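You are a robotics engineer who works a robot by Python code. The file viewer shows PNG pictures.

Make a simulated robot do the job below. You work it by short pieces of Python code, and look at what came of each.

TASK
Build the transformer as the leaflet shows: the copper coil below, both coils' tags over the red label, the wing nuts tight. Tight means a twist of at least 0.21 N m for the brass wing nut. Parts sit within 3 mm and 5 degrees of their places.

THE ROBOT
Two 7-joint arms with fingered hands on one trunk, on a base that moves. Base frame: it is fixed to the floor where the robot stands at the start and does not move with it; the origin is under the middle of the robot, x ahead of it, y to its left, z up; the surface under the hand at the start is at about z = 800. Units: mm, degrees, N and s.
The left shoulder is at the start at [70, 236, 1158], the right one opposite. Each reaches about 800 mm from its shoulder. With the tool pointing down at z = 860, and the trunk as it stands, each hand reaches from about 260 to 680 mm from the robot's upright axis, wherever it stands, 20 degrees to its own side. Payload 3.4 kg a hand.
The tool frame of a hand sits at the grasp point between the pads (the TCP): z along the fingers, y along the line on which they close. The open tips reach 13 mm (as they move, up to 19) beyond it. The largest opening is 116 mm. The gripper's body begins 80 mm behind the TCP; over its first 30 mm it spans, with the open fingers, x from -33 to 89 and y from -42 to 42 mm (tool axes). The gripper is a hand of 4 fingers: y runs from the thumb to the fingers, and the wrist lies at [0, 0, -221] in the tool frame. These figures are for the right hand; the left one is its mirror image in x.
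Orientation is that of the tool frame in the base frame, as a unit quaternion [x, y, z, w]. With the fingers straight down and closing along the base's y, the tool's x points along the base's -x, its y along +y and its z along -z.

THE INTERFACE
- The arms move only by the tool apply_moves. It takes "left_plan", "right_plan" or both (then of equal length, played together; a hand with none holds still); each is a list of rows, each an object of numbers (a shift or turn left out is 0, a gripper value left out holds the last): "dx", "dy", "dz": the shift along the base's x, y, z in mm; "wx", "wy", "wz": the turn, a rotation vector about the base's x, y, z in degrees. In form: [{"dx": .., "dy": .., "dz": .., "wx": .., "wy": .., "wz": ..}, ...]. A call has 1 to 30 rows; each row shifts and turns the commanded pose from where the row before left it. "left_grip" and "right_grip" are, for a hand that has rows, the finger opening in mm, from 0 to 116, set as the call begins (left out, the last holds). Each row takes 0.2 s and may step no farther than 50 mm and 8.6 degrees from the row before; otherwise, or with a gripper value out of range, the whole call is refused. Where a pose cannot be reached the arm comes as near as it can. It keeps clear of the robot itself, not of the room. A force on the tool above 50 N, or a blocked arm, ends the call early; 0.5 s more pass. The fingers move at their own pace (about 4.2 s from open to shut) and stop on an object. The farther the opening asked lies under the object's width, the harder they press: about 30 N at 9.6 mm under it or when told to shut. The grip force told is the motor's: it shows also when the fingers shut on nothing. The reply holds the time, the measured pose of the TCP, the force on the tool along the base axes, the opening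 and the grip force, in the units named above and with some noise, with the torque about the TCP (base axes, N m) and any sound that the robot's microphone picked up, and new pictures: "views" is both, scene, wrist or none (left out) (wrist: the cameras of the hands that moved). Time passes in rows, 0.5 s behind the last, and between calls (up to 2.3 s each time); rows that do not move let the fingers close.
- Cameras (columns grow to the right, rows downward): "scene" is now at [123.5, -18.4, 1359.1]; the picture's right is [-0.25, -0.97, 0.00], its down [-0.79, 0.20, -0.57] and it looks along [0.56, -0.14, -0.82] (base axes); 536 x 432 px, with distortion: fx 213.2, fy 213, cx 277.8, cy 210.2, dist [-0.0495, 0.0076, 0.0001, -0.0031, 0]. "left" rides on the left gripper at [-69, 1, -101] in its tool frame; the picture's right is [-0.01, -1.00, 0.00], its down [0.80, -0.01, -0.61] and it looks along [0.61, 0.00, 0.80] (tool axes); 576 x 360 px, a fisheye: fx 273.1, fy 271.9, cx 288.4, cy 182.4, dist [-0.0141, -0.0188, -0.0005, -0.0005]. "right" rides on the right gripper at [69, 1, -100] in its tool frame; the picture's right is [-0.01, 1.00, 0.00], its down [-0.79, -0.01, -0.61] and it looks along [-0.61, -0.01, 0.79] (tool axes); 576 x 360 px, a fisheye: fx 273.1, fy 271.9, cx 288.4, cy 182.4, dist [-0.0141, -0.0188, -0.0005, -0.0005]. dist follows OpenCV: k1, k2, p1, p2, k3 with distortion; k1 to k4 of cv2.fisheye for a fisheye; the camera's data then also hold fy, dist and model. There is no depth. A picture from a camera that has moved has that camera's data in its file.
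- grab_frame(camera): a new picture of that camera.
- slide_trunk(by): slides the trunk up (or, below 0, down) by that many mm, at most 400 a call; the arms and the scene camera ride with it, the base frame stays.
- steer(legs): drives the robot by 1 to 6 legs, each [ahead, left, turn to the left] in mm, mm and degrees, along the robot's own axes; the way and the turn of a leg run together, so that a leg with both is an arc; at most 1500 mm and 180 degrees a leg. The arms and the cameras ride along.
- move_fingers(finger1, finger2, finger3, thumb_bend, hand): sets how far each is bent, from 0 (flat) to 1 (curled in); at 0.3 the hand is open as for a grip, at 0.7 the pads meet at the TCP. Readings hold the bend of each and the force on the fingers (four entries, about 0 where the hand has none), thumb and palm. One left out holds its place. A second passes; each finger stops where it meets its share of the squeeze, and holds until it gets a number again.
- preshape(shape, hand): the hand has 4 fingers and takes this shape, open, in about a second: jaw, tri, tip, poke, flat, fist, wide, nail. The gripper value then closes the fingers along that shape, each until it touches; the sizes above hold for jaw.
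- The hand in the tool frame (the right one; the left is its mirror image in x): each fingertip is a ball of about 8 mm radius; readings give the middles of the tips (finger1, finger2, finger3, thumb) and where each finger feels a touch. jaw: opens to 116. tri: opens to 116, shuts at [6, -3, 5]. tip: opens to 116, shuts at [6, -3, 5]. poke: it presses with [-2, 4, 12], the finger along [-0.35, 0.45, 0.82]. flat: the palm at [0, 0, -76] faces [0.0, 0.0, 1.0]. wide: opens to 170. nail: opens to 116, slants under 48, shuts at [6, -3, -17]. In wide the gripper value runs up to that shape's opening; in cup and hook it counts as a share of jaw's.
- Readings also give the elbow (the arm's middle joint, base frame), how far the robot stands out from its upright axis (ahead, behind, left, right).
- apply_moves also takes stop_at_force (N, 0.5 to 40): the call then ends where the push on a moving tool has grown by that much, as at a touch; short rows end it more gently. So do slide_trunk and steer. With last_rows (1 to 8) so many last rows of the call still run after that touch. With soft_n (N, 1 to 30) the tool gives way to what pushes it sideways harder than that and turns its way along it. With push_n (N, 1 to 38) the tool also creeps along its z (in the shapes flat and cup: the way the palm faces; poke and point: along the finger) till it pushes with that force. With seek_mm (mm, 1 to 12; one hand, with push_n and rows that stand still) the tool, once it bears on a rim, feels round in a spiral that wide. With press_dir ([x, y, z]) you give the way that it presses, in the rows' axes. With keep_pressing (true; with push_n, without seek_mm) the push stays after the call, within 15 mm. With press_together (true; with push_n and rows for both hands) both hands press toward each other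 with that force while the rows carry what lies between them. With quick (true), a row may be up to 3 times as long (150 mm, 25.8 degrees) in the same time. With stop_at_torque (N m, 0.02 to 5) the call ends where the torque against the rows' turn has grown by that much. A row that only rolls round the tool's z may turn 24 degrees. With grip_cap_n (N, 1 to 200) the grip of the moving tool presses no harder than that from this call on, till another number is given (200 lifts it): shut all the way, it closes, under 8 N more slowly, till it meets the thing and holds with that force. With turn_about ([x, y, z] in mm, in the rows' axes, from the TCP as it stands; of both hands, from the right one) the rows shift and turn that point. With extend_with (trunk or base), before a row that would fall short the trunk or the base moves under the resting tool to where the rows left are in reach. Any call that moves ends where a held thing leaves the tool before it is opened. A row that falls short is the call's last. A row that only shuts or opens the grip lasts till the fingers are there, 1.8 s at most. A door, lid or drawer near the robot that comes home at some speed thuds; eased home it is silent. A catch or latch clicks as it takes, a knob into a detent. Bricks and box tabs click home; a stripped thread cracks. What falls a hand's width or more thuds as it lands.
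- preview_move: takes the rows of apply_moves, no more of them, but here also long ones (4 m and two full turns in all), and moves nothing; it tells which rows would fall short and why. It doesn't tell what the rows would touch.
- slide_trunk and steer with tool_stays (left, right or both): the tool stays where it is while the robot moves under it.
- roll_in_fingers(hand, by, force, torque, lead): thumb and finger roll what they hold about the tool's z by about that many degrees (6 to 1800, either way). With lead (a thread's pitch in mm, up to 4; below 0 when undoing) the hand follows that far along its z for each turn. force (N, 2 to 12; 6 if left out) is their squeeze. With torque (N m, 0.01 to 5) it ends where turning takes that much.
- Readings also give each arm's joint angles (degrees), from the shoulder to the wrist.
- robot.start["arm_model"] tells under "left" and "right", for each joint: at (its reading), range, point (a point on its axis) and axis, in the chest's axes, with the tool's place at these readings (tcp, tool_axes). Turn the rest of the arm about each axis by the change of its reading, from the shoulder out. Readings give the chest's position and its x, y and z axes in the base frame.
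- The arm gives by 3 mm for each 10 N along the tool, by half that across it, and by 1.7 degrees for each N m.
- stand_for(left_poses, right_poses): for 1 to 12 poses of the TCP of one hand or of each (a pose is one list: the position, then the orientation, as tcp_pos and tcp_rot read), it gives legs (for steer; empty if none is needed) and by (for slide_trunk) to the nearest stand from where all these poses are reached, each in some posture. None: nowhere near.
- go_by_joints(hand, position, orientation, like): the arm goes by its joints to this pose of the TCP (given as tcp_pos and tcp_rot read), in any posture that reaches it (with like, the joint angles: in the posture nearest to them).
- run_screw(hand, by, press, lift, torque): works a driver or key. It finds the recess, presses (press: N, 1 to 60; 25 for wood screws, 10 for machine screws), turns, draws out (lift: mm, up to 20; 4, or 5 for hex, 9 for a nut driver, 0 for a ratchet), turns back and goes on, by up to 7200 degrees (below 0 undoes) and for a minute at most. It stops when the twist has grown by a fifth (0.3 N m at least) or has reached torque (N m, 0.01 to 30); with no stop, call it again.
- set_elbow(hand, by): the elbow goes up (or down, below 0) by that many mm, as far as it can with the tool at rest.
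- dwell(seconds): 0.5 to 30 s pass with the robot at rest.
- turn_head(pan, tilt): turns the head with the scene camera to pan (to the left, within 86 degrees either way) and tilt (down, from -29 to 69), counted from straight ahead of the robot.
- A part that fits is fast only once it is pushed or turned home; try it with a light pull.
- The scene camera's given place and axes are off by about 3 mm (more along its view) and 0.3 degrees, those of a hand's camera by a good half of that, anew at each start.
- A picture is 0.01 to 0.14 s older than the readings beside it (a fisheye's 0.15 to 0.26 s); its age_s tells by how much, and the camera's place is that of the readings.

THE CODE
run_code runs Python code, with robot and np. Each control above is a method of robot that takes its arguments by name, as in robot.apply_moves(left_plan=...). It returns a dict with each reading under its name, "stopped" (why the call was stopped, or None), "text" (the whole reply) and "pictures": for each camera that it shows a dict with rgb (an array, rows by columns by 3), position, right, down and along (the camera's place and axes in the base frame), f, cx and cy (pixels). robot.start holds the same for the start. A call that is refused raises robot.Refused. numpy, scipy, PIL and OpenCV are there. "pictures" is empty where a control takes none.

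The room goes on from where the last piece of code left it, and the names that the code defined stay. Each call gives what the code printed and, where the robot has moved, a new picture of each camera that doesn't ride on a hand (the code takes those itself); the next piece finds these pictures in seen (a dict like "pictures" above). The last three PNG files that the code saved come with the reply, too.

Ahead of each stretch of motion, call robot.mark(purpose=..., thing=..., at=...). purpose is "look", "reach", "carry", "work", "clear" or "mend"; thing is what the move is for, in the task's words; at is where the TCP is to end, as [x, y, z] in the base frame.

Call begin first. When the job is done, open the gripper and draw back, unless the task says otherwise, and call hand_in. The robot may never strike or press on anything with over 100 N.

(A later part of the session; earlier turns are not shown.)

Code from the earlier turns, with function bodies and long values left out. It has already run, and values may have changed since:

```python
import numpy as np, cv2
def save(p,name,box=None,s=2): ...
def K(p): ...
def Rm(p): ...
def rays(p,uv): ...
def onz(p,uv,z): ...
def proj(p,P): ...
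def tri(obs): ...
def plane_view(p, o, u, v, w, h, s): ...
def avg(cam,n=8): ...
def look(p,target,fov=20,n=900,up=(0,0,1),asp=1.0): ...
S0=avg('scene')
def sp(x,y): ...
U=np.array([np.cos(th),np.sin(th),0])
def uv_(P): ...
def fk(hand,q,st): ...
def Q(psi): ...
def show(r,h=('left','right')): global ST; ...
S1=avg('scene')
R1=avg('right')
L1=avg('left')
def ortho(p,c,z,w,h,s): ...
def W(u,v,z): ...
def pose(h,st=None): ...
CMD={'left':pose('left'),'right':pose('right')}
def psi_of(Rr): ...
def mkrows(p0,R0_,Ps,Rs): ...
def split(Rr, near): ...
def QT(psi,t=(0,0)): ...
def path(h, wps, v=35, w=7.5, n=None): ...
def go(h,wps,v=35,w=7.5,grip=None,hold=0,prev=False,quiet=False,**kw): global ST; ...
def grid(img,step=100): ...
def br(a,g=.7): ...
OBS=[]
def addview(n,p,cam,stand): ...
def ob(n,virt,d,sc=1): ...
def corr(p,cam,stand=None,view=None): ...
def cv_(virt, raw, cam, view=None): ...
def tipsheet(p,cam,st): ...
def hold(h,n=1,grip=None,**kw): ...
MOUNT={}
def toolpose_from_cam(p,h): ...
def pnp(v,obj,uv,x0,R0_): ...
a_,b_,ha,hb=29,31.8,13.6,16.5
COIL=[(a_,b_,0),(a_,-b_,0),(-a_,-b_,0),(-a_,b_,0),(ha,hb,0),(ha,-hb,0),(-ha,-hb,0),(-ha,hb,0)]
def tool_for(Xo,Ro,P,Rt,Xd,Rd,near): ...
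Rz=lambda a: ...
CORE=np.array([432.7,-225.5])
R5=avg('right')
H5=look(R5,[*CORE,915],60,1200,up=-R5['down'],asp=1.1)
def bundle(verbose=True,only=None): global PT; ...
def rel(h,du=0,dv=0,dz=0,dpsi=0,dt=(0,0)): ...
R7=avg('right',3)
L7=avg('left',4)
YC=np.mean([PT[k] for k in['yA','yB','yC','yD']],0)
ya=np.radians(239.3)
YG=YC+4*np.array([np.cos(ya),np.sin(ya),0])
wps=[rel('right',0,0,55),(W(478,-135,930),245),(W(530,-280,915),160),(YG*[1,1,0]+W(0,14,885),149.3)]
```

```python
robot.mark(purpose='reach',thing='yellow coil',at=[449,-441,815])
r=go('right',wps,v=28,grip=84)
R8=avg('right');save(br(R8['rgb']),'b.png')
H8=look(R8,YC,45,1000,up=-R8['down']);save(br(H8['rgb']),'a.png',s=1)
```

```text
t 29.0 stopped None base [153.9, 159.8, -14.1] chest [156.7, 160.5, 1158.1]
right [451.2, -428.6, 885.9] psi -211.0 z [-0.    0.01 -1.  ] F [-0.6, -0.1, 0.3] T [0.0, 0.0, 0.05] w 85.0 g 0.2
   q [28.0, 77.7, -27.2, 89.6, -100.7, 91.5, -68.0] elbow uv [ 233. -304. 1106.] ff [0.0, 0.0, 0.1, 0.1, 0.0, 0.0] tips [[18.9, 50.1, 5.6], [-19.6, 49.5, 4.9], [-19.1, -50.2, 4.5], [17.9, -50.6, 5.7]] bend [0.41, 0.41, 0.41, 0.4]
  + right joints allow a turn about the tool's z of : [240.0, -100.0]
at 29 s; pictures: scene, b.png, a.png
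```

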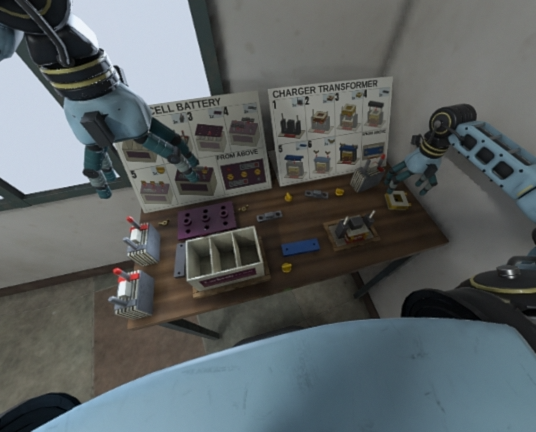

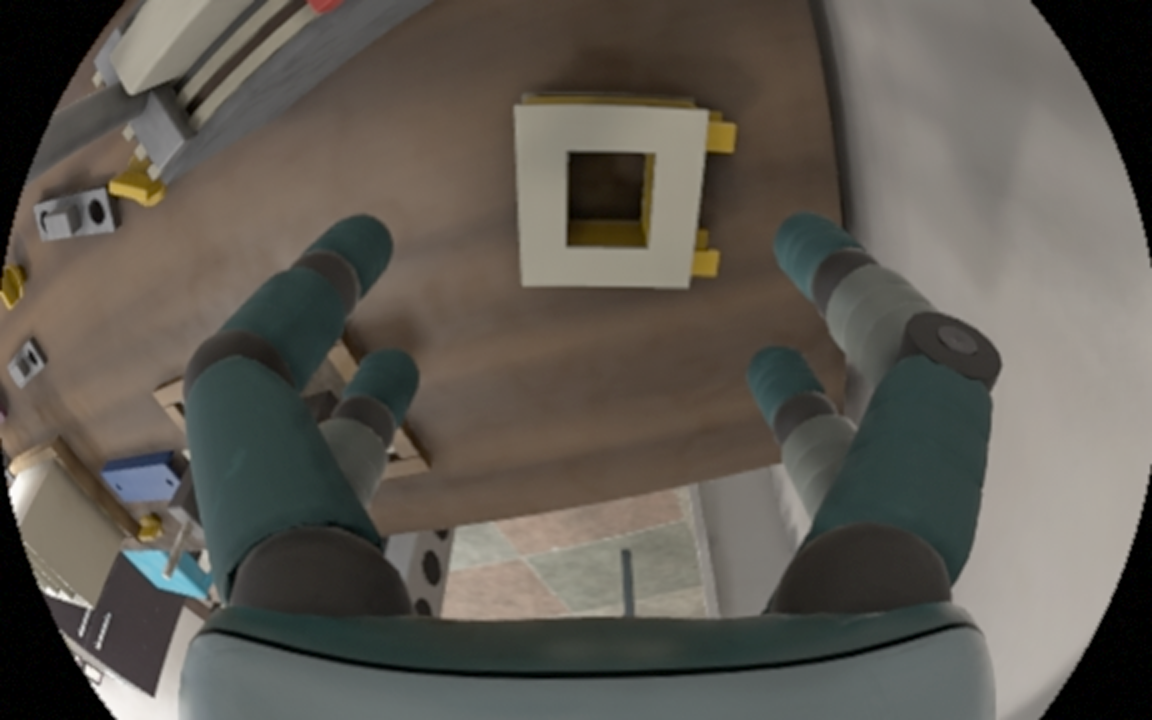

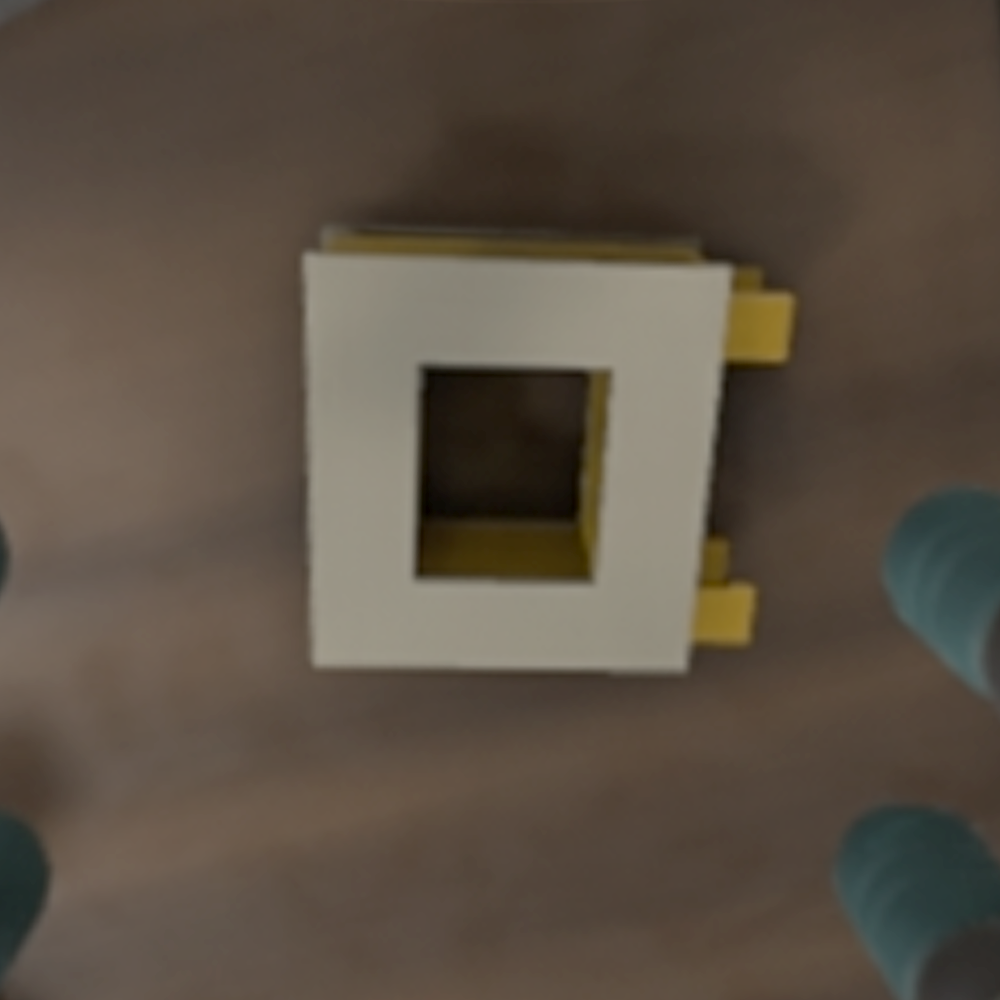

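```python
addview('R8',R8,'right',1)
ob('R8',H8,dict(yA=(312,667),yB=(303,252),yC=(732,265),yD=(688,674)))
OBS[:]=[o for o in OBS if not(o[0] in('R1',) and o[1] in('yA',))]
bundle(only=['y'])
X8,Rr8=pnp(cv_(H8,R8,'right','R8'),COIL+[(-a_,b_,-23),(a_,b_,-23)],[(732,265),(688,674),(312,667),(303,252),(611,370),(596,582),(415,578),(419,364),(322,227),(699,238)],YC,Rz(239));print(X8,Rr8.as_euler('xyz',degrees=True))
print(CMD['right'][0],CMD['right'][1].inv().apply(R8['position']-CMD['right'][0]))
```

```text
rms px 0.37 [('R0', 'yA', 1.4), ('L1', 'yA', 1.0), ('R5', 'yA', 0.9), ('R5', 'yB', 0.9), ('L0', 'lFo', 1.2)]
left [ 0.95 -1.56 -1.02  0.12  0.04 -0.02]
right [-1.28  2.05  0.76 -0.43 -0.06 -0.01]
scene [ 0.83  3.59 -6.48 -0.14  0.2  -0.25]
vR5 [ 0.08 -0.15  1.55  0.07 -0.29  0.21]
vR6 [-1.34 -0.08 -0.86 -0.07 -0.01 -0.07]
vR8 [-0.   -0.16  0.    0.01  0.01 -0.02]
yA [ 439.33 -395.77  820.99] [ 521.54 -278.64  820.99]
yB [ 493.32 -428.84  820.89] [ 581.89 -297.77  820.89]
yC [ 463.13 -478.35  822.4 ] [ 564.48 -353.08  822.4 ]
yD [ 409.07 -445.15  821.74] [ 504.03 -333.85  821.74]
yh1 [619.47 232.86 816.36] [545.39 374.86 816.36]
pnp rms 0.81
[ 450.87 -437.03  820.41] [  -0.81   -0.26 -121.71]
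[ 452.53 -427.11  885.  ] [ 68.11   1.76 -98.5 ]
at 29 s; pictures: none, as the robot has not moved
```

```python
ya=np.radians(238.3);YG=np.array([451.0,-437.0,0])+4*np.array([np.cos(ya),np.sin(ya),0])
r=go('right',[(YG+[0,0,842],148.3),(YG+[0,0,816.3],148.3)],v=15,quiet=True)
print(r['right_tcp_pos'],r['right_force'],r['right_finger forces'],r['stopped'])
if not r['stopped'] and max(r['right_finger forces'])<1:
    r=hold('right',1,grip=0,grip_cap_n=12)
R9=avg('right');H9=look(R9,YC,60,1200,up=-R9['down'],asp=.9);save(br(H9['rgb']),'a.png',s=1)
```

```text
[447.5, -440.8, 816.3] [0.0, 0.0, 0.0] [0.0, 0.0, 0.1, 0.0, 0.0, 0.0] None
t 32.3 stopped None base [153.9, 159.8, -14.1] chest [156.8, 162.5, 1156.5]
right [447.5, -440.7, 815.9] psi -211.6 z [-0.01  0.01 -1.  ] F [0.6, 0.0, 0.0] T [0.07, -0.03, 0.01] w 58.7 g 11.6
   q [24.1, 73.4, -30.5, 82.7, -104.3, 83.0, -71.2] elbow uv [ 240. -299. 1084.] ff [10.8, 10.7, 9.5, 0.0, 10.7, 0.1] tips [[19.3, 34.1, 3.5], [-19.3, 35.4, 4.9], [-19.4, -38.5, 4.5], [18.4, -37.8, 4.8]] bend [0.51, 0.51, 0.49, 0.49]
  + left_mean force : [-0.06, -0.04, -0.06]
  + right_mean force : [0.34, 0.34, -0.1]
  + right_touch : [[19.1, 32.5, -2.0], [-18.7, 33.9, -2.1], [-19.3, -33.0, 3.6], [19.1, -32.9, 3.9]]
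  + right joints allow a turn about the tool's z of : [270.0, -100.0]
at 32 s; pictures: scene, a.png
```

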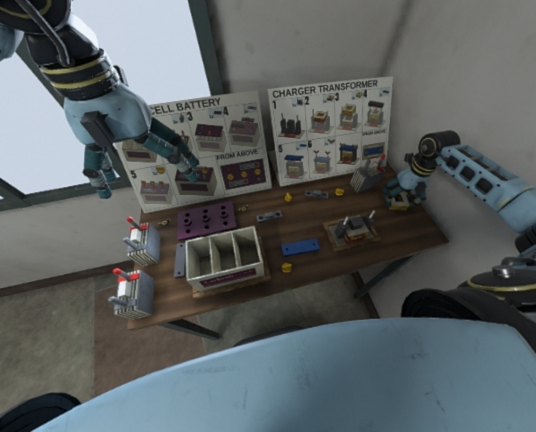

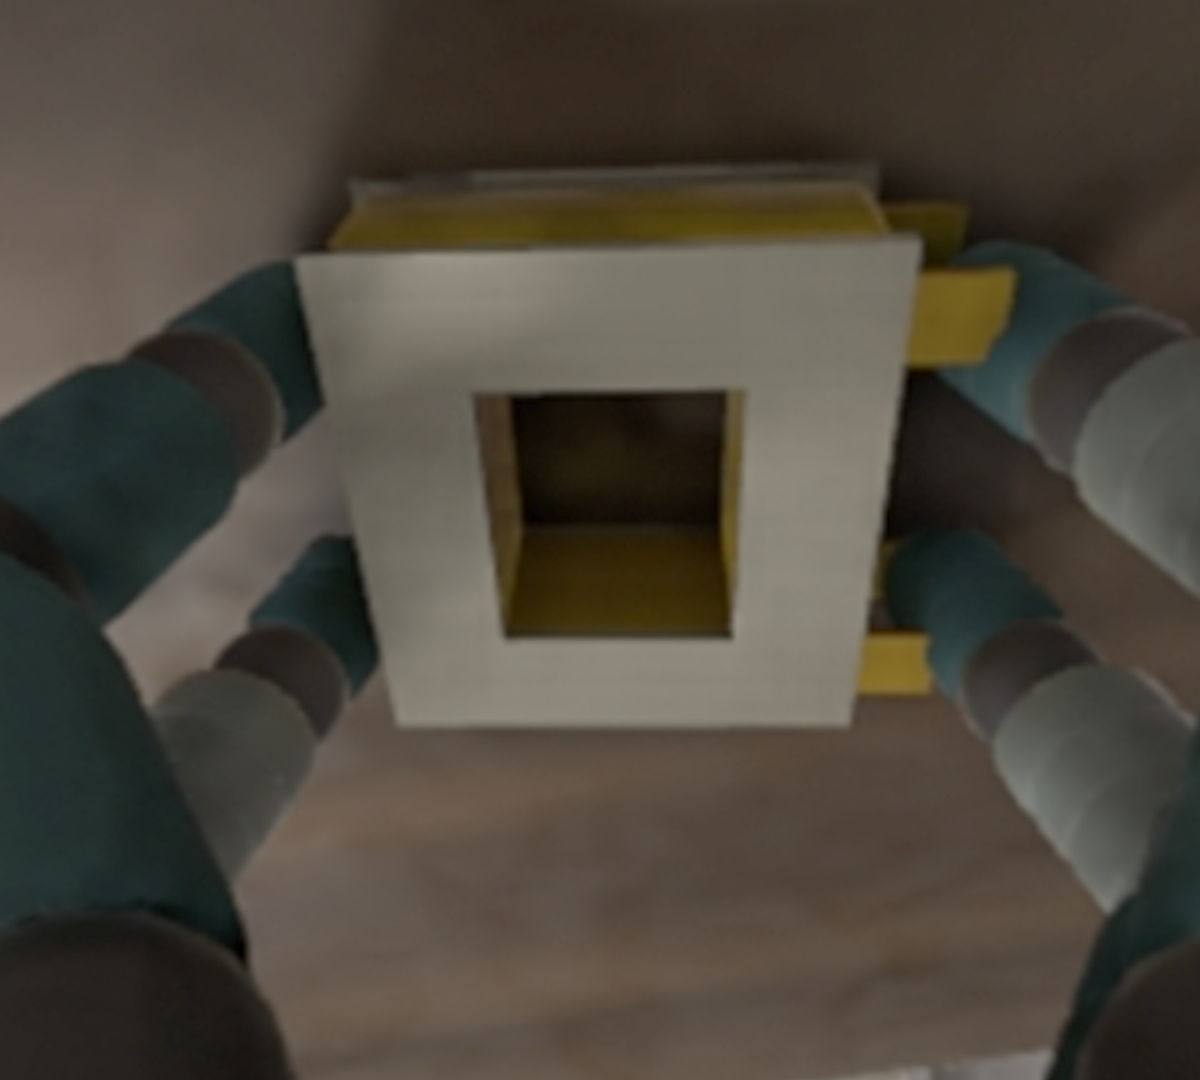

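```python
def orth(M): u,s,vt=np.linalg.svd(M);return u@vt
MOUNT['right']=(np.array([68.7,1,-100.]),orth(np.array([[-.83,-79.55,-60.6],[100,-.74,-.4],[-.14,-60.6,79.55]])/100))
MOUNT['left']=(np.array([-69,1.2,-101.]),orth(pose('left',robot.start)[1].as_matrix().T@Rm(robot.start['pictures']['left'])))
X9,Rr9=pnp(cv_(H9,R9,'right'),COIL+[(-a_,b_,-23),(a_,b_,-23)],[(924,235),(851,726),(398,727),(294,255),(748,388),(733,639),(504,638),(472,393),(349,176),(880,158)],YC,Rz(239));print(X9,Rr9.as_euler('xyz',degrees=True))
P,Rt=toolpose_from_cam(R9,'right');print(P,Rt.inv().apply(X9-P))
CORE=W(474.7,-116.3,0)[:2]
Pn,ps,t=tool_for(X9,Rr9,P,Rt,[*CORE,930],Rz(166.4),76);print(Pn,ps,t)
wps=[rel('right',0,3,40),(W(515,-235,922),115,t*.5),(Pn+[0,-12,3],ps+3,t),(Pn,ps,t)]
robot.mark(purpose='carry',thing='yellow coil',at=[429,-226,858])
r=go('right',wps,v=25,w=8,hold=1)
R10=avg('right');H10=look(R10,[*CORE,905],60,1200,up=-R10['down'],asp=1.1);save(br(H10['rgb']),'a.png',s=1)
```

```text
pnp rms 1.47
[ 450.1  -436.81  821.96] [  -0.02   -0.12 -121.24]
[ 447.56 -439.68  814.41] [ 0.6  -3.8  -7.54]
[ 429.37 -225.39  922.45] 75.99444571101267 [ 0.32 -0.38]
t 35.7 stopped None base [153.9, 159.8, -14.1] chest [156.7, 162.8, 1156.5]
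right [428.6, -226.1, 921.9] psi 76.2 z [ 0.01  0.01 -1.  ] F [0.0, 0.5, -2.2] T [0.02, 0.02, 0.0] w 58.6 g 12.0
   q [26.7, 78.9, -26.1, 129.7, -96.9, 96.4, 44.1] elbow uv [ 229. -307. 1111.] ff [11.6, 11.7, 10.4, 0.1, 11.4, 0.0] tips [[19.3, 34.1, 3.5], [-19.3, 35.4, 4.9], [-19.4, -38.5, 4.5], [18.4, -37.8, 4.8]] bend [0.52, 0.51, 0.49, 0.49]
  + right_touch : [[19.6, 33.3, -2.1], [-19.2, 34.2, -1.9], [-19.1, -32.8, 4.6], [18.9, -32.7, 4.7]]
  + right joints allow a turn about the tool's z of : [130.0, -210.0]
at 36 s; pictures: scene, a.png
```

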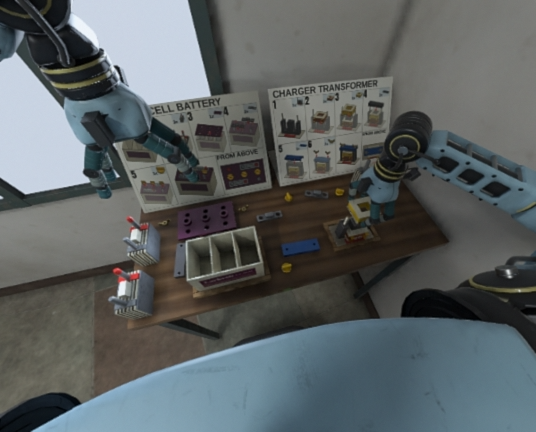

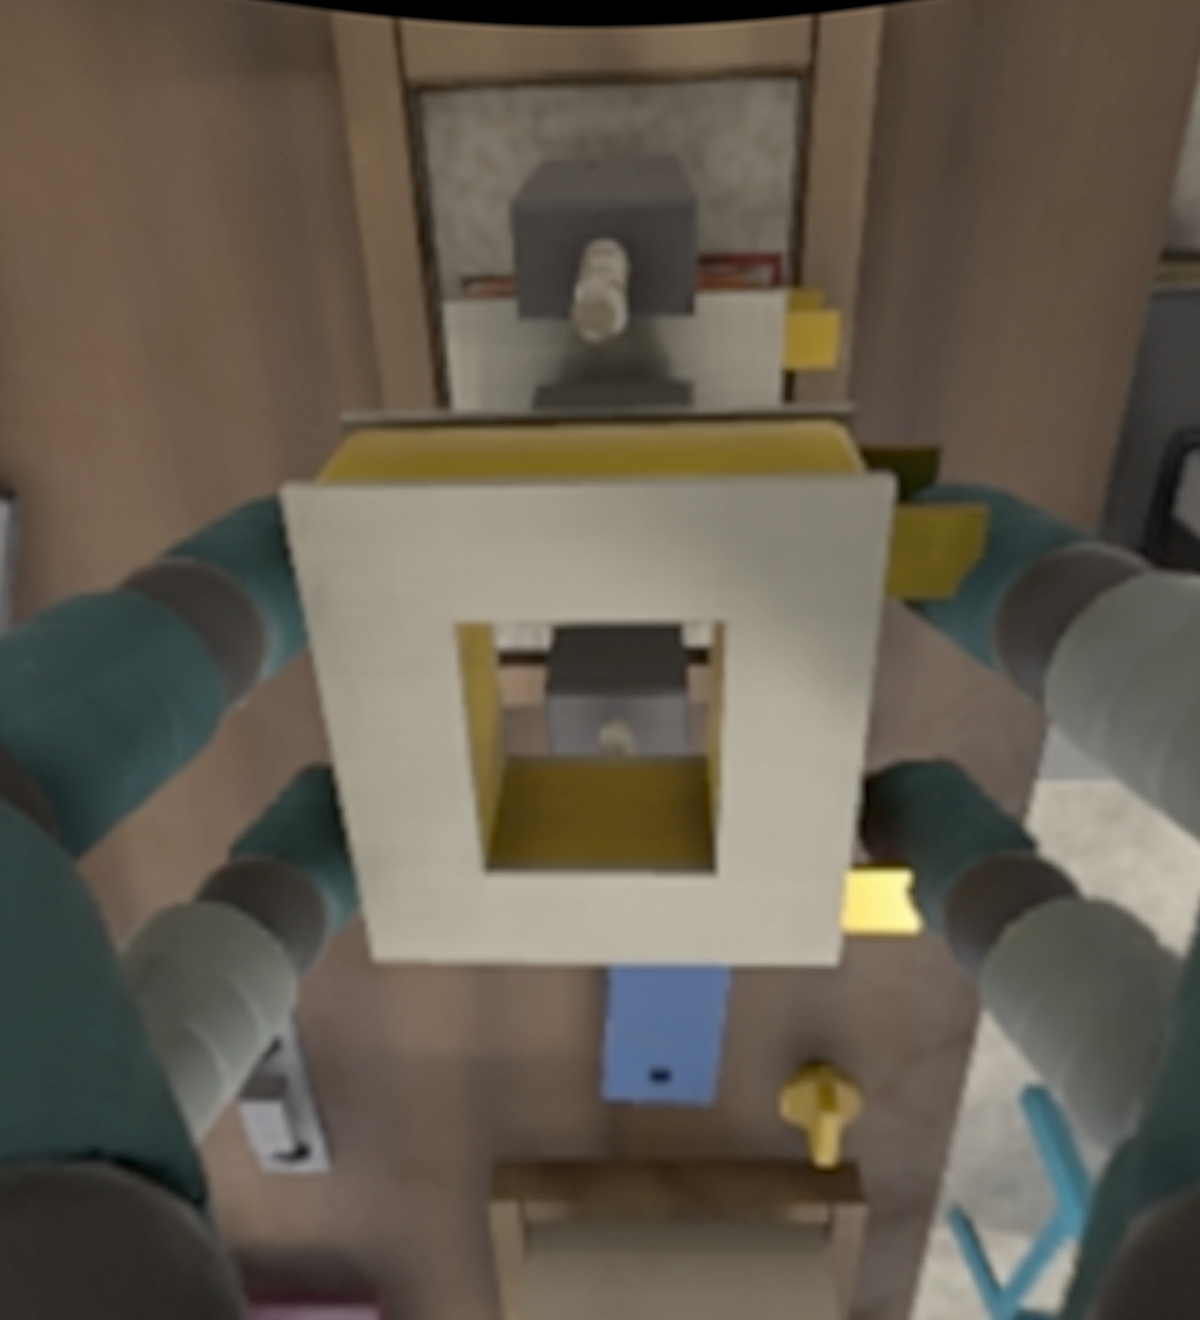

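```python
addview('R10',R10,'right',1)
ob('R10',H10,dict(studR=(598,317),sbR=(605,260),rFi=(695,313),rBi=(518,317),bh1=(660,1075),sbL=(617,734)))
bundle(only=['s','r','b'])
Hc=cv_(H10,R10,'right','R10')
X10,Rr10=pnp(Hc,COIL+[(-a_,b_,-23),(a_,b_,-23)],[(897,474),(838,966),(372,960),(279,485),(726,621),(716,875),(485,872),(455,623),(341,412),(853,401)],[*CORE,930],Rz(166));print(X10,uv_(X10),Rr10.as_euler('xyz',degrees=True))
print(uv_(onz(Hc,[(510,206),(698,199),(695,313),(518,317),(545,694),(688,691),(605,260),(617,734)],864.6)))
```

```text
rms px 0.39 [('R0', 'yA', 1.4), ('L1', 'yA', 1.0), ('R5', 'yB', 0.9), ('L0', 'lFo', 1.3)]
left [ 1.26 -1.49 -1.11  0.13  0.03 -0.02]
right [-1.24  1.91  0.86 -0.44 -0.06 -0.01]
scene [ 0.71  3.33 -6.27 -0.14  0.21 -0.24]
vR6 [-1.27  0.   -1.14 -0.08 -0.01 -0.07]
vR8 [-0.09 -0.03 -0.05  0.01  0.01 -0.01]
vR10 [ 0.29 -1.02  1.11  0.03  0.02 -0.02]
bBR [ 460.76 -119.02  811.76] [475.86  -4.85 811.76]
bFR [ 429.14 -108.79  811.3 ] [442.7   -2.51 811.3 ]
bh1 [472.12 -24.86 813.22] [464.27  89.28 813.22]
bh2 [ 448.23 -101.6   812.55] [459.51   9.05 812.55]
rBi [ 437.81 -261.48  864.6 ] [ 487.8  -148.65  864.6 ]
rFi [ 412.94 -255.59  864.69] [ 462.25 -148.91  864.69]
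sbL [ 442.65 -187.11  866.33] [474.64 -75.3  866.33]
sbR [ 423.49 -265.88  863.8 ] [ 474.97 -156.36  863.8 ]
studL [ 442.74 -187.73  899.57] [474.87 -75.87 899.57]
studR [ 423.64 -265.68  898.37] [ 475.06 -156.13  898.37]
pnp rms 1.28
[ 433.75 -227.41  930.  ] [[ 475.68 -116.55  930.  ]] [ -0.51  -0.9  166.48]
[[ 488.12 -163.95  864.6 ]
 [ 461.85 -164.28  864.6 ]
 [ 461.93 -148.88  864.6 ]
 [ 487.99 -148.81  864.6 ]
 [ 487.42  -82.68  864.6 ]
 [ 461.72  -83.08  864.6 ]
 [ 474.97 -156.51  864.6 ]
 [ 474.59  -73.81  864.6 ]]
at 36 s; pictures: none, as the robot has not moved
```

```python
r=go('right',[rel('right',-.8,.3,-36)],v=12,quiet=True)
r=go('right',[rel('right',0,0,-37)],v=4.5,stop_at_force=10)
R11=avg('right',3);save(br(R11['rgb']),'a.png')
L7=avg('left',4);save(br(look(L7,[*CORE,845],18,900)['rgb']),'b.png',s=1)
```

```text
t 39.8 stopped stopped in row 10 (right hand): the force on the tool changed by as much as was asked; the commanded pose now lies on the row's line, as far along as the tool got base [153.9, 159.8, -14.1] chest [155.9, 162.2, 1157.4]
right [429.2, -224.6, 856.6] psi 76.1 z [ 0.02  0.01 -1.  ] F [1.0, 0.1, 1.3] T [-0.01, -0.1, -0.02] w 58.6 g 11.8
   q [19.5, 78.1, -31.6, 128.1, -106.3, 86.9, 43.4] elbow uv [ 225. -307. 1099.] ff [12.1, 12.1, 10.6, 0.0, 11.5, 0.0] tips [[19.3, 34.1, 3.5], [-19.5, 35.7, 5.0], [-19.4, -38.5, 4.5], [17.6, -39.3, 4.1]] bend [0.52, 0.51, 0.49, 0.49]
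  + right_touch : [[19.3, 33.3, -2.5], [-18.9, 33.2, -2.4], [-19.1, -33.0, 4.9], [19.0, -32.4, 3.3]]
  + right joints allow a turn about the tool's z of : [130.0, -210.0]
  + stopped in row 10 (right hand) : the force on the tool changed by as much as was asked; the commanded pose now lies on the row's line, as far along as the tool got
at 40 s; pictures: scene, a.png, b.png
```

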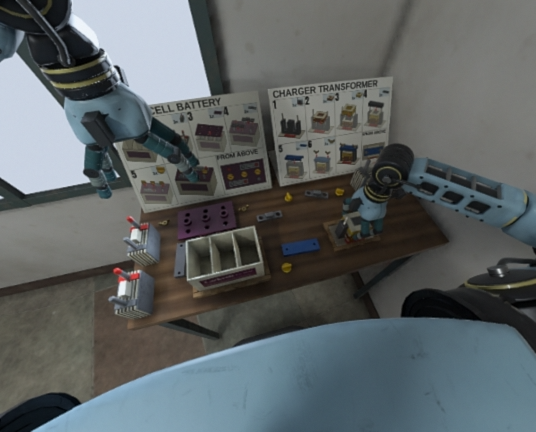

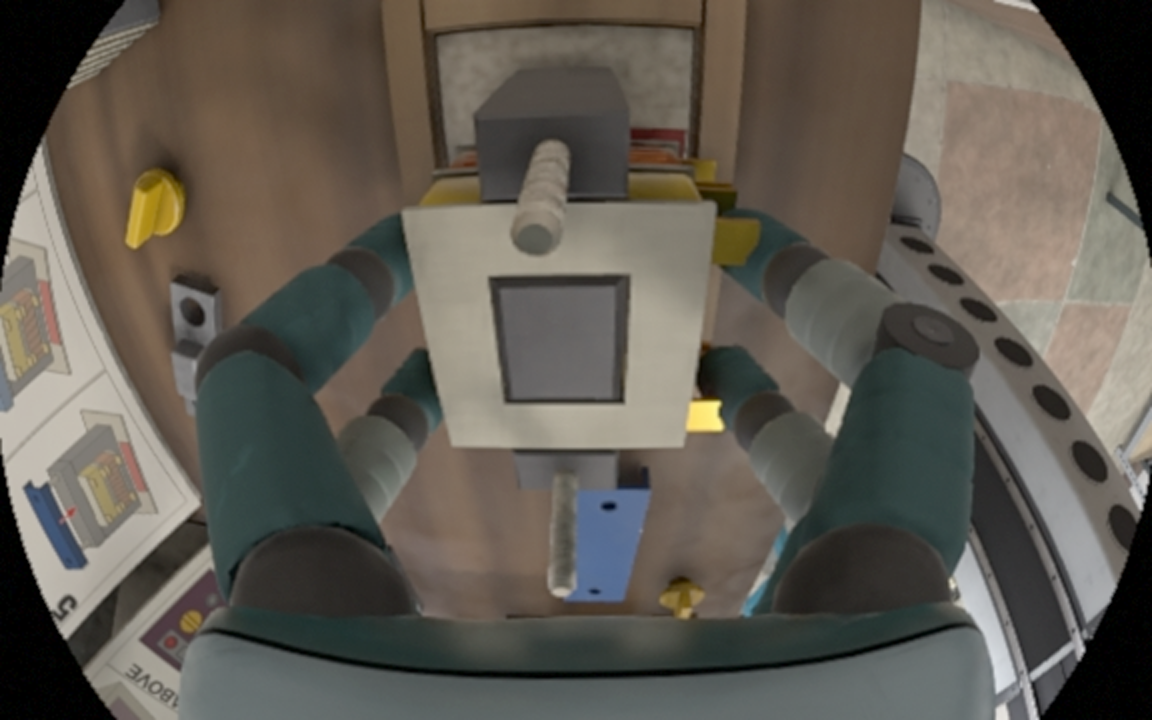

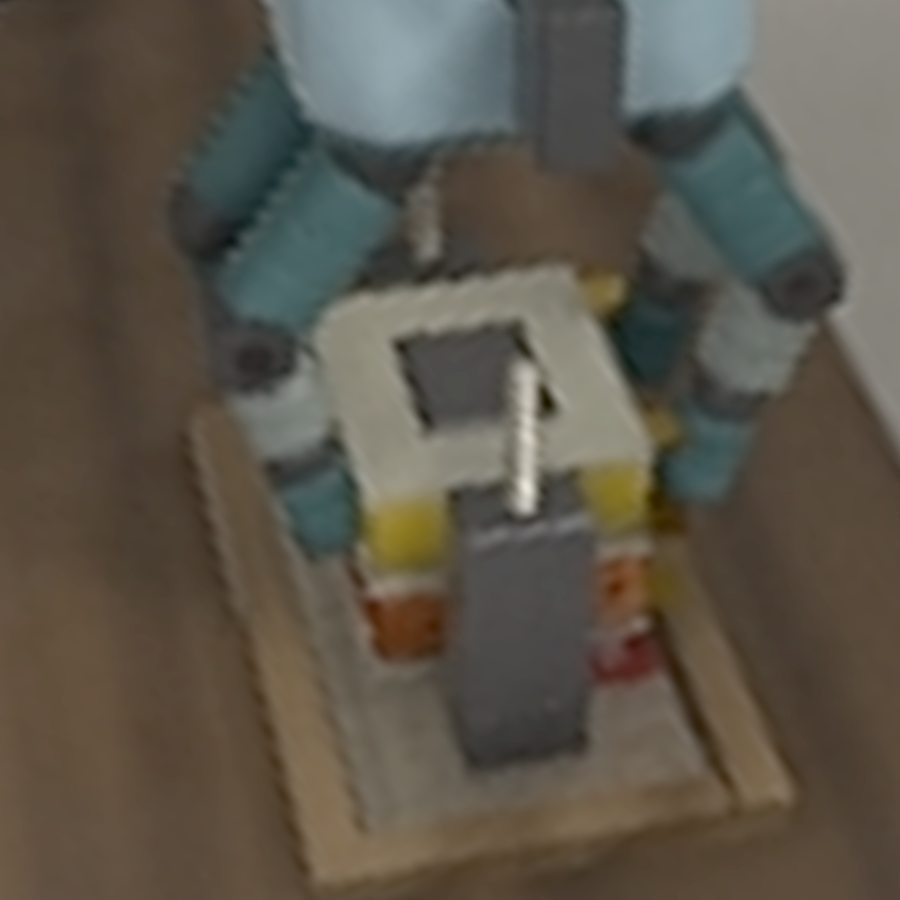

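```python
J=look(L1,W(510,385,810),48,1300,up=U,asp=.85);save(br(J['rgb']),'a.png',s=1)
J2=look(S1,W(560,385,810),30,1300,up=U,asp=.85);save(br(J2['rgb']),'b.png',s=1)
J3=look(R1,W(600,320,810),28,1300,asp=.85);save(br(J3['rgb']),'c.png',s=1)
```

```text
at 40 s; pictures: a.png, b.png, c.png
```

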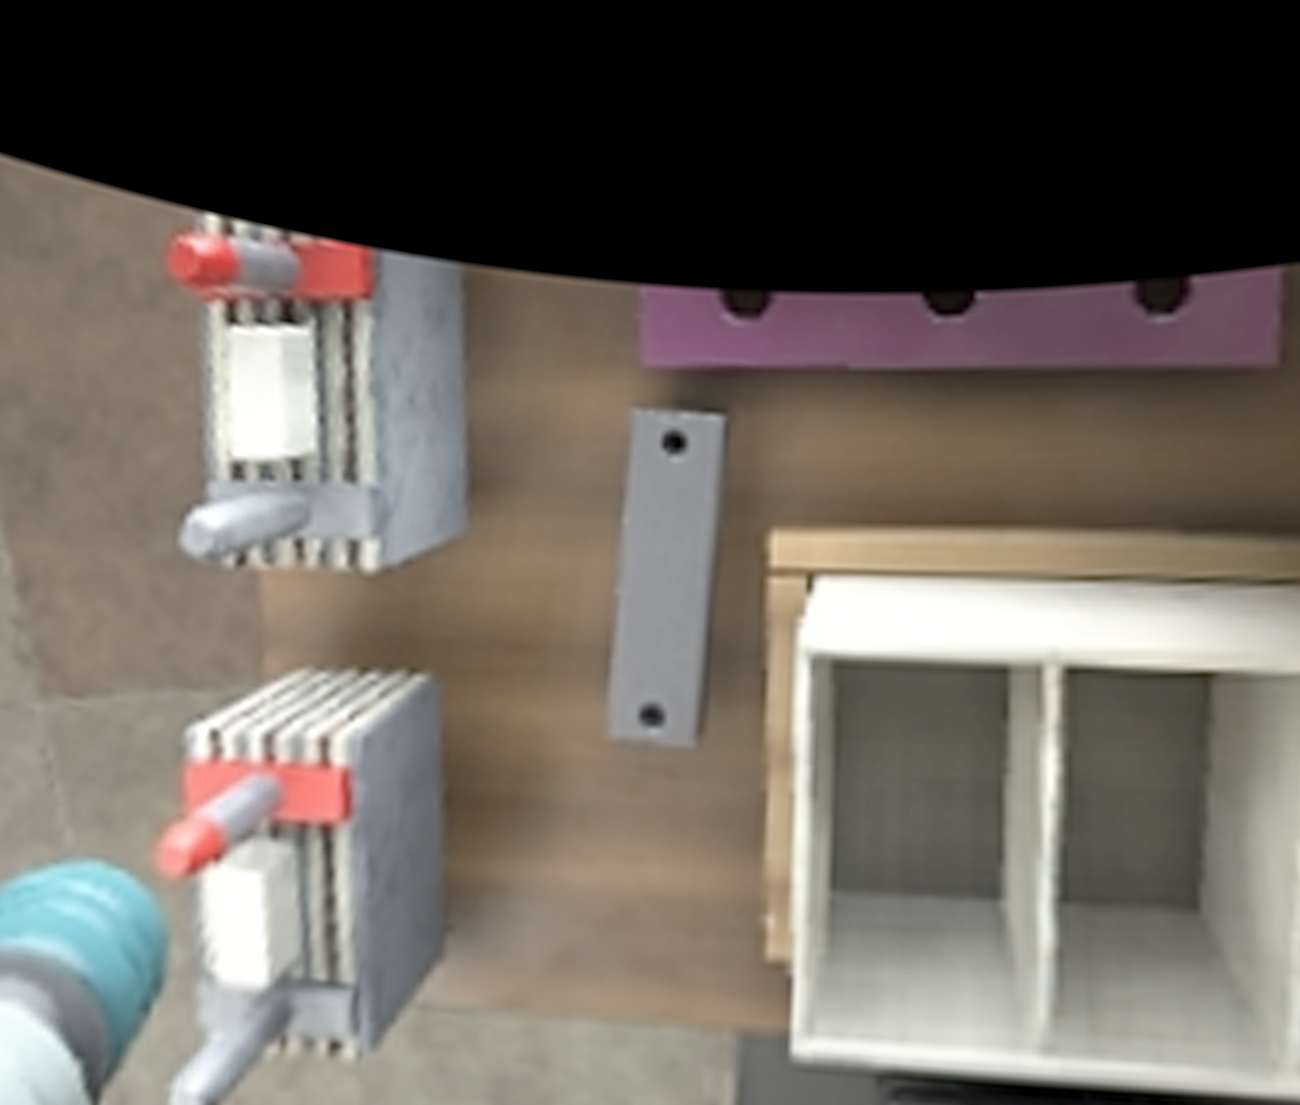

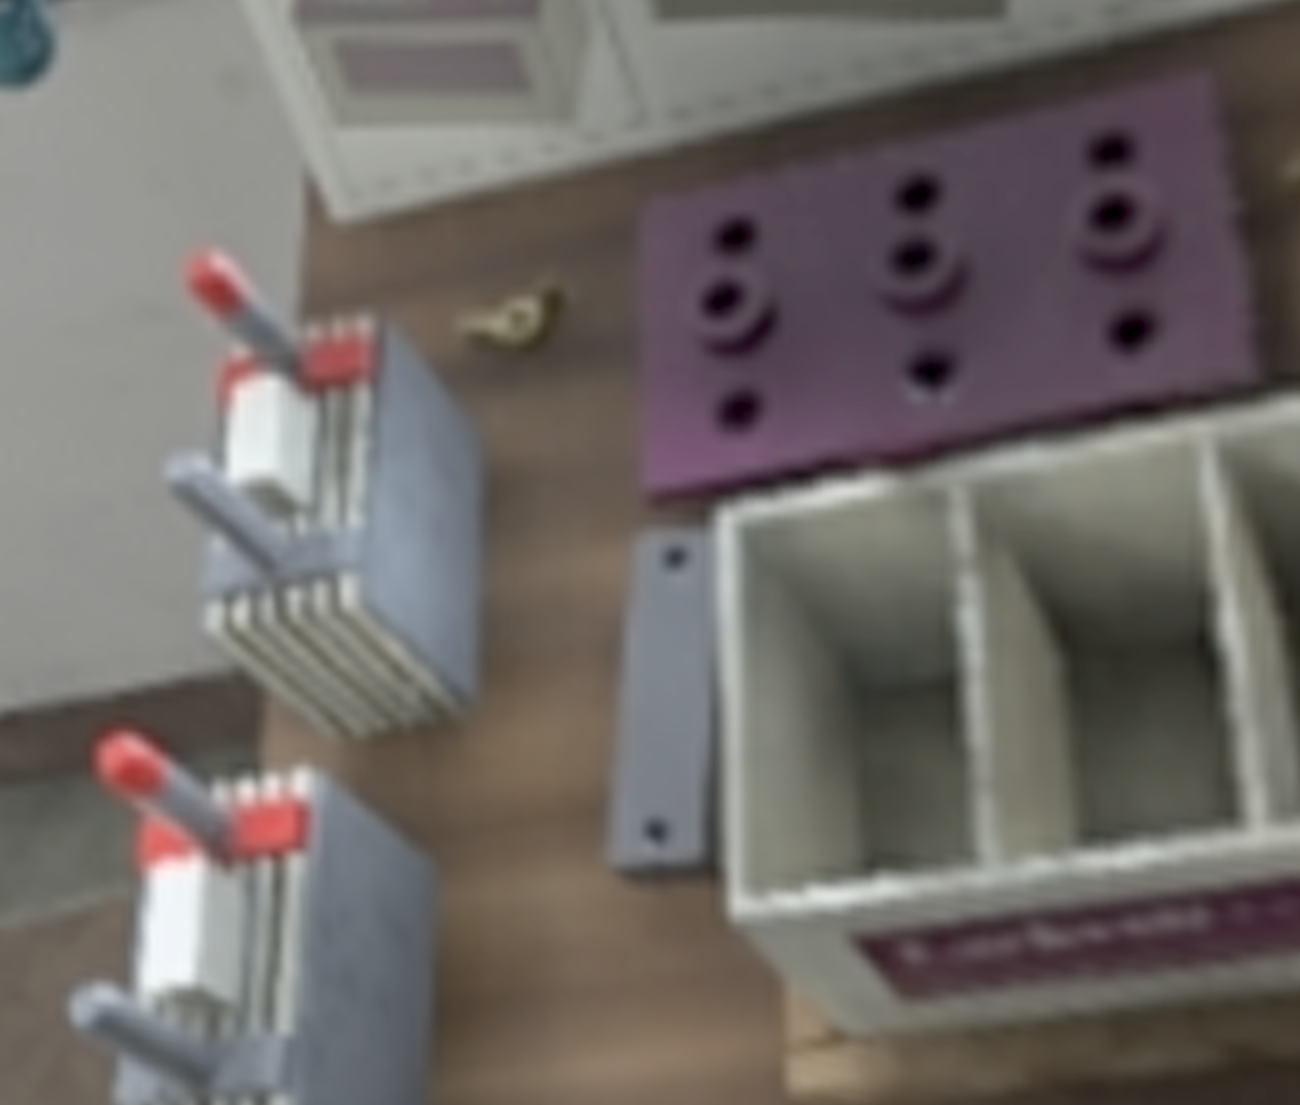

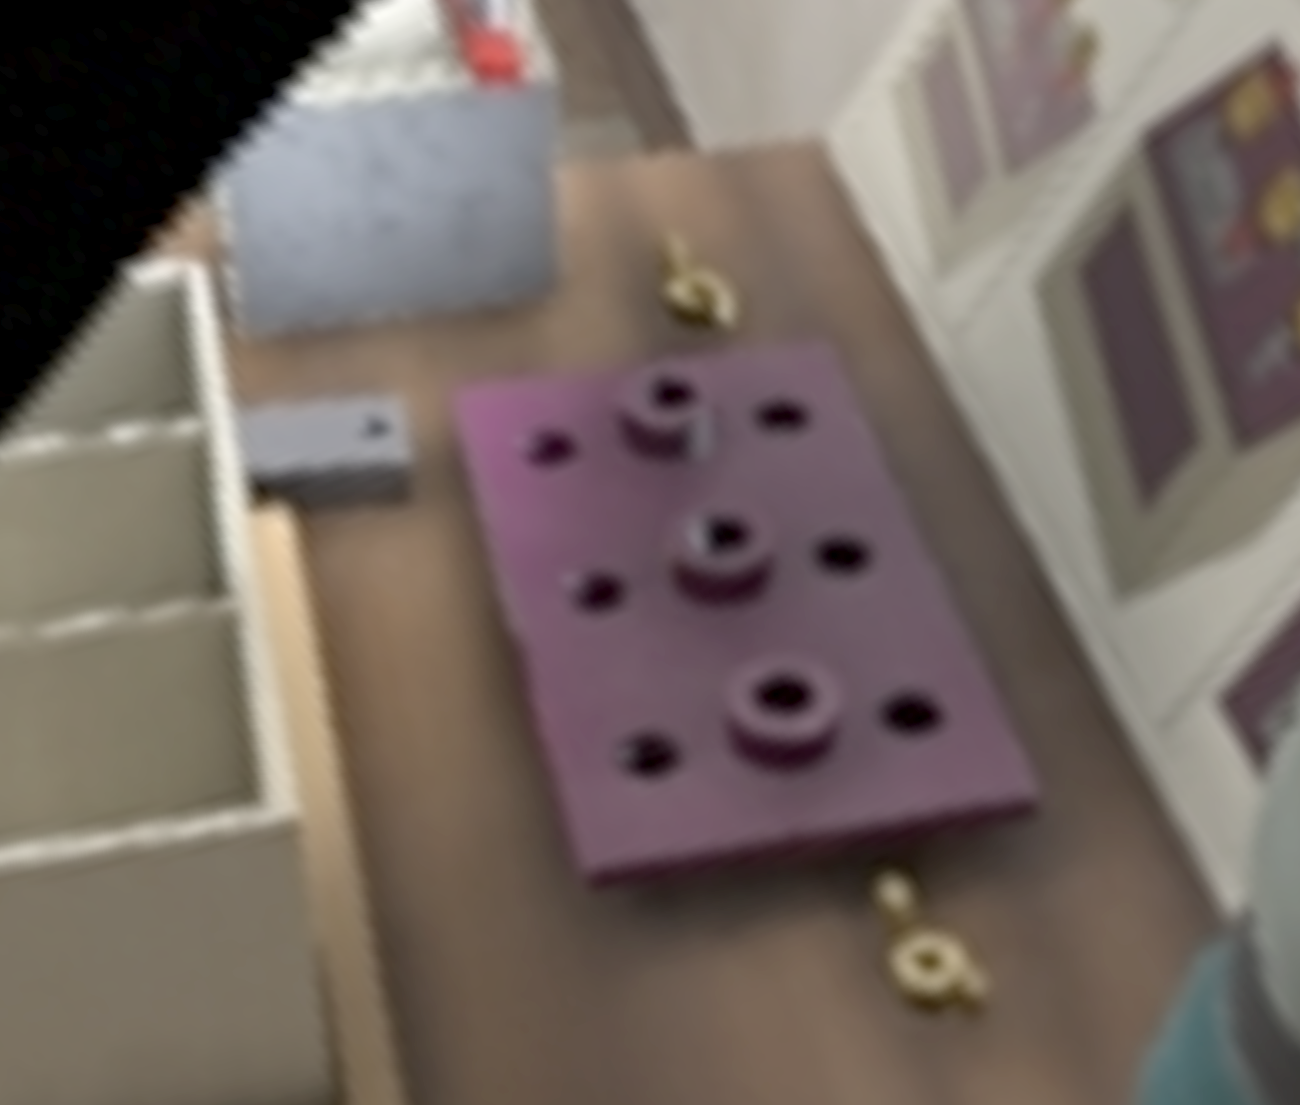

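```python
ob('L1',J,dict(yh1=(674,441),yh2=(651,714),ykBL=(632,408),ykBR=(726,412),ykFL=(609,739),cBL=(801,647),cFL=(792,1057),lidFL=(643,366),lidFR=(1278,366),p1red=(190,257),p1grey=(200,540),p2red=(176,858),p1TF=(381,570),p1BF=(467,527),p2TB=(362,735),p2BB=(438,678),cfBL=(769,527),lh1=(745,297),lh3=(1161,293)))
ob('S1',J2,dict(yh1=(675,556),yh2=(655,829),ykBL=(637,535),ykFL=(609,870),cBL=(717,507),cFL=(731,919),lidFL=(646,494),lidFR=(1258,372),p1red=(204,267),p1grey=(186,470),p2red=(118,750),p1TF=(358,595),p1BF=(474,708),p2TB=(313,768),p2BB=(435,862),p1TB=(381,316),lidBL=(639,207),lidBR=(1211,70),n1=(521,317),lh1=(738,410),lh3=(1131,330),lh4=(735,235),lh6=(1110,150)))
ob('R1',J3,dict(yh1=(375,426),ykBL=(397,394),ykBR=(411,458),cBL=(197,259),lidFL=(449,392),lidFR=(585,868),lidBL=(824,340),lidBR=(1040,792),p1BF=(245,338),p1TB=(556,85),n1=(688,292),n2=(928,961),cfBL=(287,503),lh1=(550,446),lh3=(648,754),lh4=(781,414),lh6=(910,713)))
ob('S1',S1,dict(n2=(609,521)),2.5)
bundle(only=['yh','yk','cB','cF','cf','lid','p1','p2','n','stud'])
print('leaflet',uv_(onz(cv_(J2,S1,'scene','S1'),[(337,222),(1300,0)],798)))
print('leaflet top',uv_(tri([(corr(S0,'scene'),(640/2.5,188/2.5)),(corr(S1,'scene'),(644/2.5,229/2.5))])[0]))
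# finger outline in the plane x=-19 (left hand, nearest pair)
def outline(p,h,x):
    P,Rr=toolpose_from_cam(p,h);M=Rr.as_matrix()
    a=br(plane_view(corr(p,h),P+Rr.apply([x,-100,-90]),M[:,1],M[:,2],200,120,6));a=np.ascontiguousarray(a)
    for y in range(-100,101,10): cv2.line(a,((y+100)*6,0),((y+100)*6,720),(255,255,0) if y%50==0 else (120,120,120),1)
    for z in range(-90,31,10): cv2.line(a,(0,(z+90)*6),(1200,(z+90)*6),(255,255,0) if z%50==0 else (120,120,120),1)
    return a
save(np.vstack([outline(L1,'left',-19),outline(R9,'right',19)]),'a.png',s=1)
```

```text
rms px 0.36 [('R0', 'yA', 1.4), ('L1', 'yA', 1.1), ('R5', 'yB', 0.9), ('L0', 'lFo', 1.3)]
left [ 1.35 -1.65 -1.33  0.13 -0.   -0.01]
right [-1.19  1.82  0.95 -0.43 -0.06 -0.04]
scene [ 0.9   3.26 -6.82 -0.17  0.18 -0.23]
vR6 [-1.32  0.04 -1.1  -0.08 -0.02 -0.06]
vR8 [-0.12 -0.04 -0.07  0.01  0.01 -0.01]
vR10 [ 0.25 -1.03  1.19  0.03  0.02 -0.01]
cBL [571.84 201.66 902.06] [506.65 333.12 902.06]
cFL [475.48 226.02 899.46] [407.26 333.62 899.46]
cfBL [590.56 212.44 817.42] [522.24 348.08 817.42]
lidBL [741.13 214.82 816.66] [667.82 386.57 816.66]
lidBR [701.63  49.38 817.6 ] [669.22 216.49 817.6 ]
lidFL [642.9  236.45 817.38] [567.27 383.97 817.38]
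lidFR [603.37  72.7  818.02] [568.24 215.52 818.02]
n1 [724.56 260.03 809.33] [640.88 426.47 809.33]
n2 [660.47  25.95 808.59] [634.89 183.85 808.59]
p1BF [609.33 303.67 800.93] [518.53 441.15 800.93]
p1TB [695.93 283.45 869.21] [607.46 442.33 869.21]
p1TF [607.7  303.95 875.44] [516.88 441.04 875.44]
p1grey [626.78 323.   925.77] [530.83 464.11 925.77]
p1red [686.46 308.42 924.82] [592.27 464.3  924.82]
p2BB [566.2  323.63 803.83] [471.87 450.17 803.83]
p2TB [566.31 323.03 871.24] [472.13 449.61 871.24]
p2red [557.47 349.51 926.43] [457.18 473.2  926.43]
studL [ 442.74 -187.75  899.43] [474.87 -75.89 899.43]
studR [ 423.65 -265.69  898.23] [ 475.07 -156.14  898.23]
yh1 [620.46 233.19 815.9 ] [546.27 375.41 815.9 ]
yh2 [544.85 258.38 816.27] [466.83 381.71 816.27]
ykBL [631.94 242.6  816.21] [555.16 387.31 816.21]
ykBR [624.78 216.88 816.34] [554.39 360.62 816.34]
ykFL [539.55 273.08 814.38] [458.15 394.7  814.38]
leaflet [[703.86 498.94 798.  ]
 [702.3  190.39 798.  ]]
leaflet top [[ 853.42   75.48 1060.45]]
at 40 s; pictures: a.png
```

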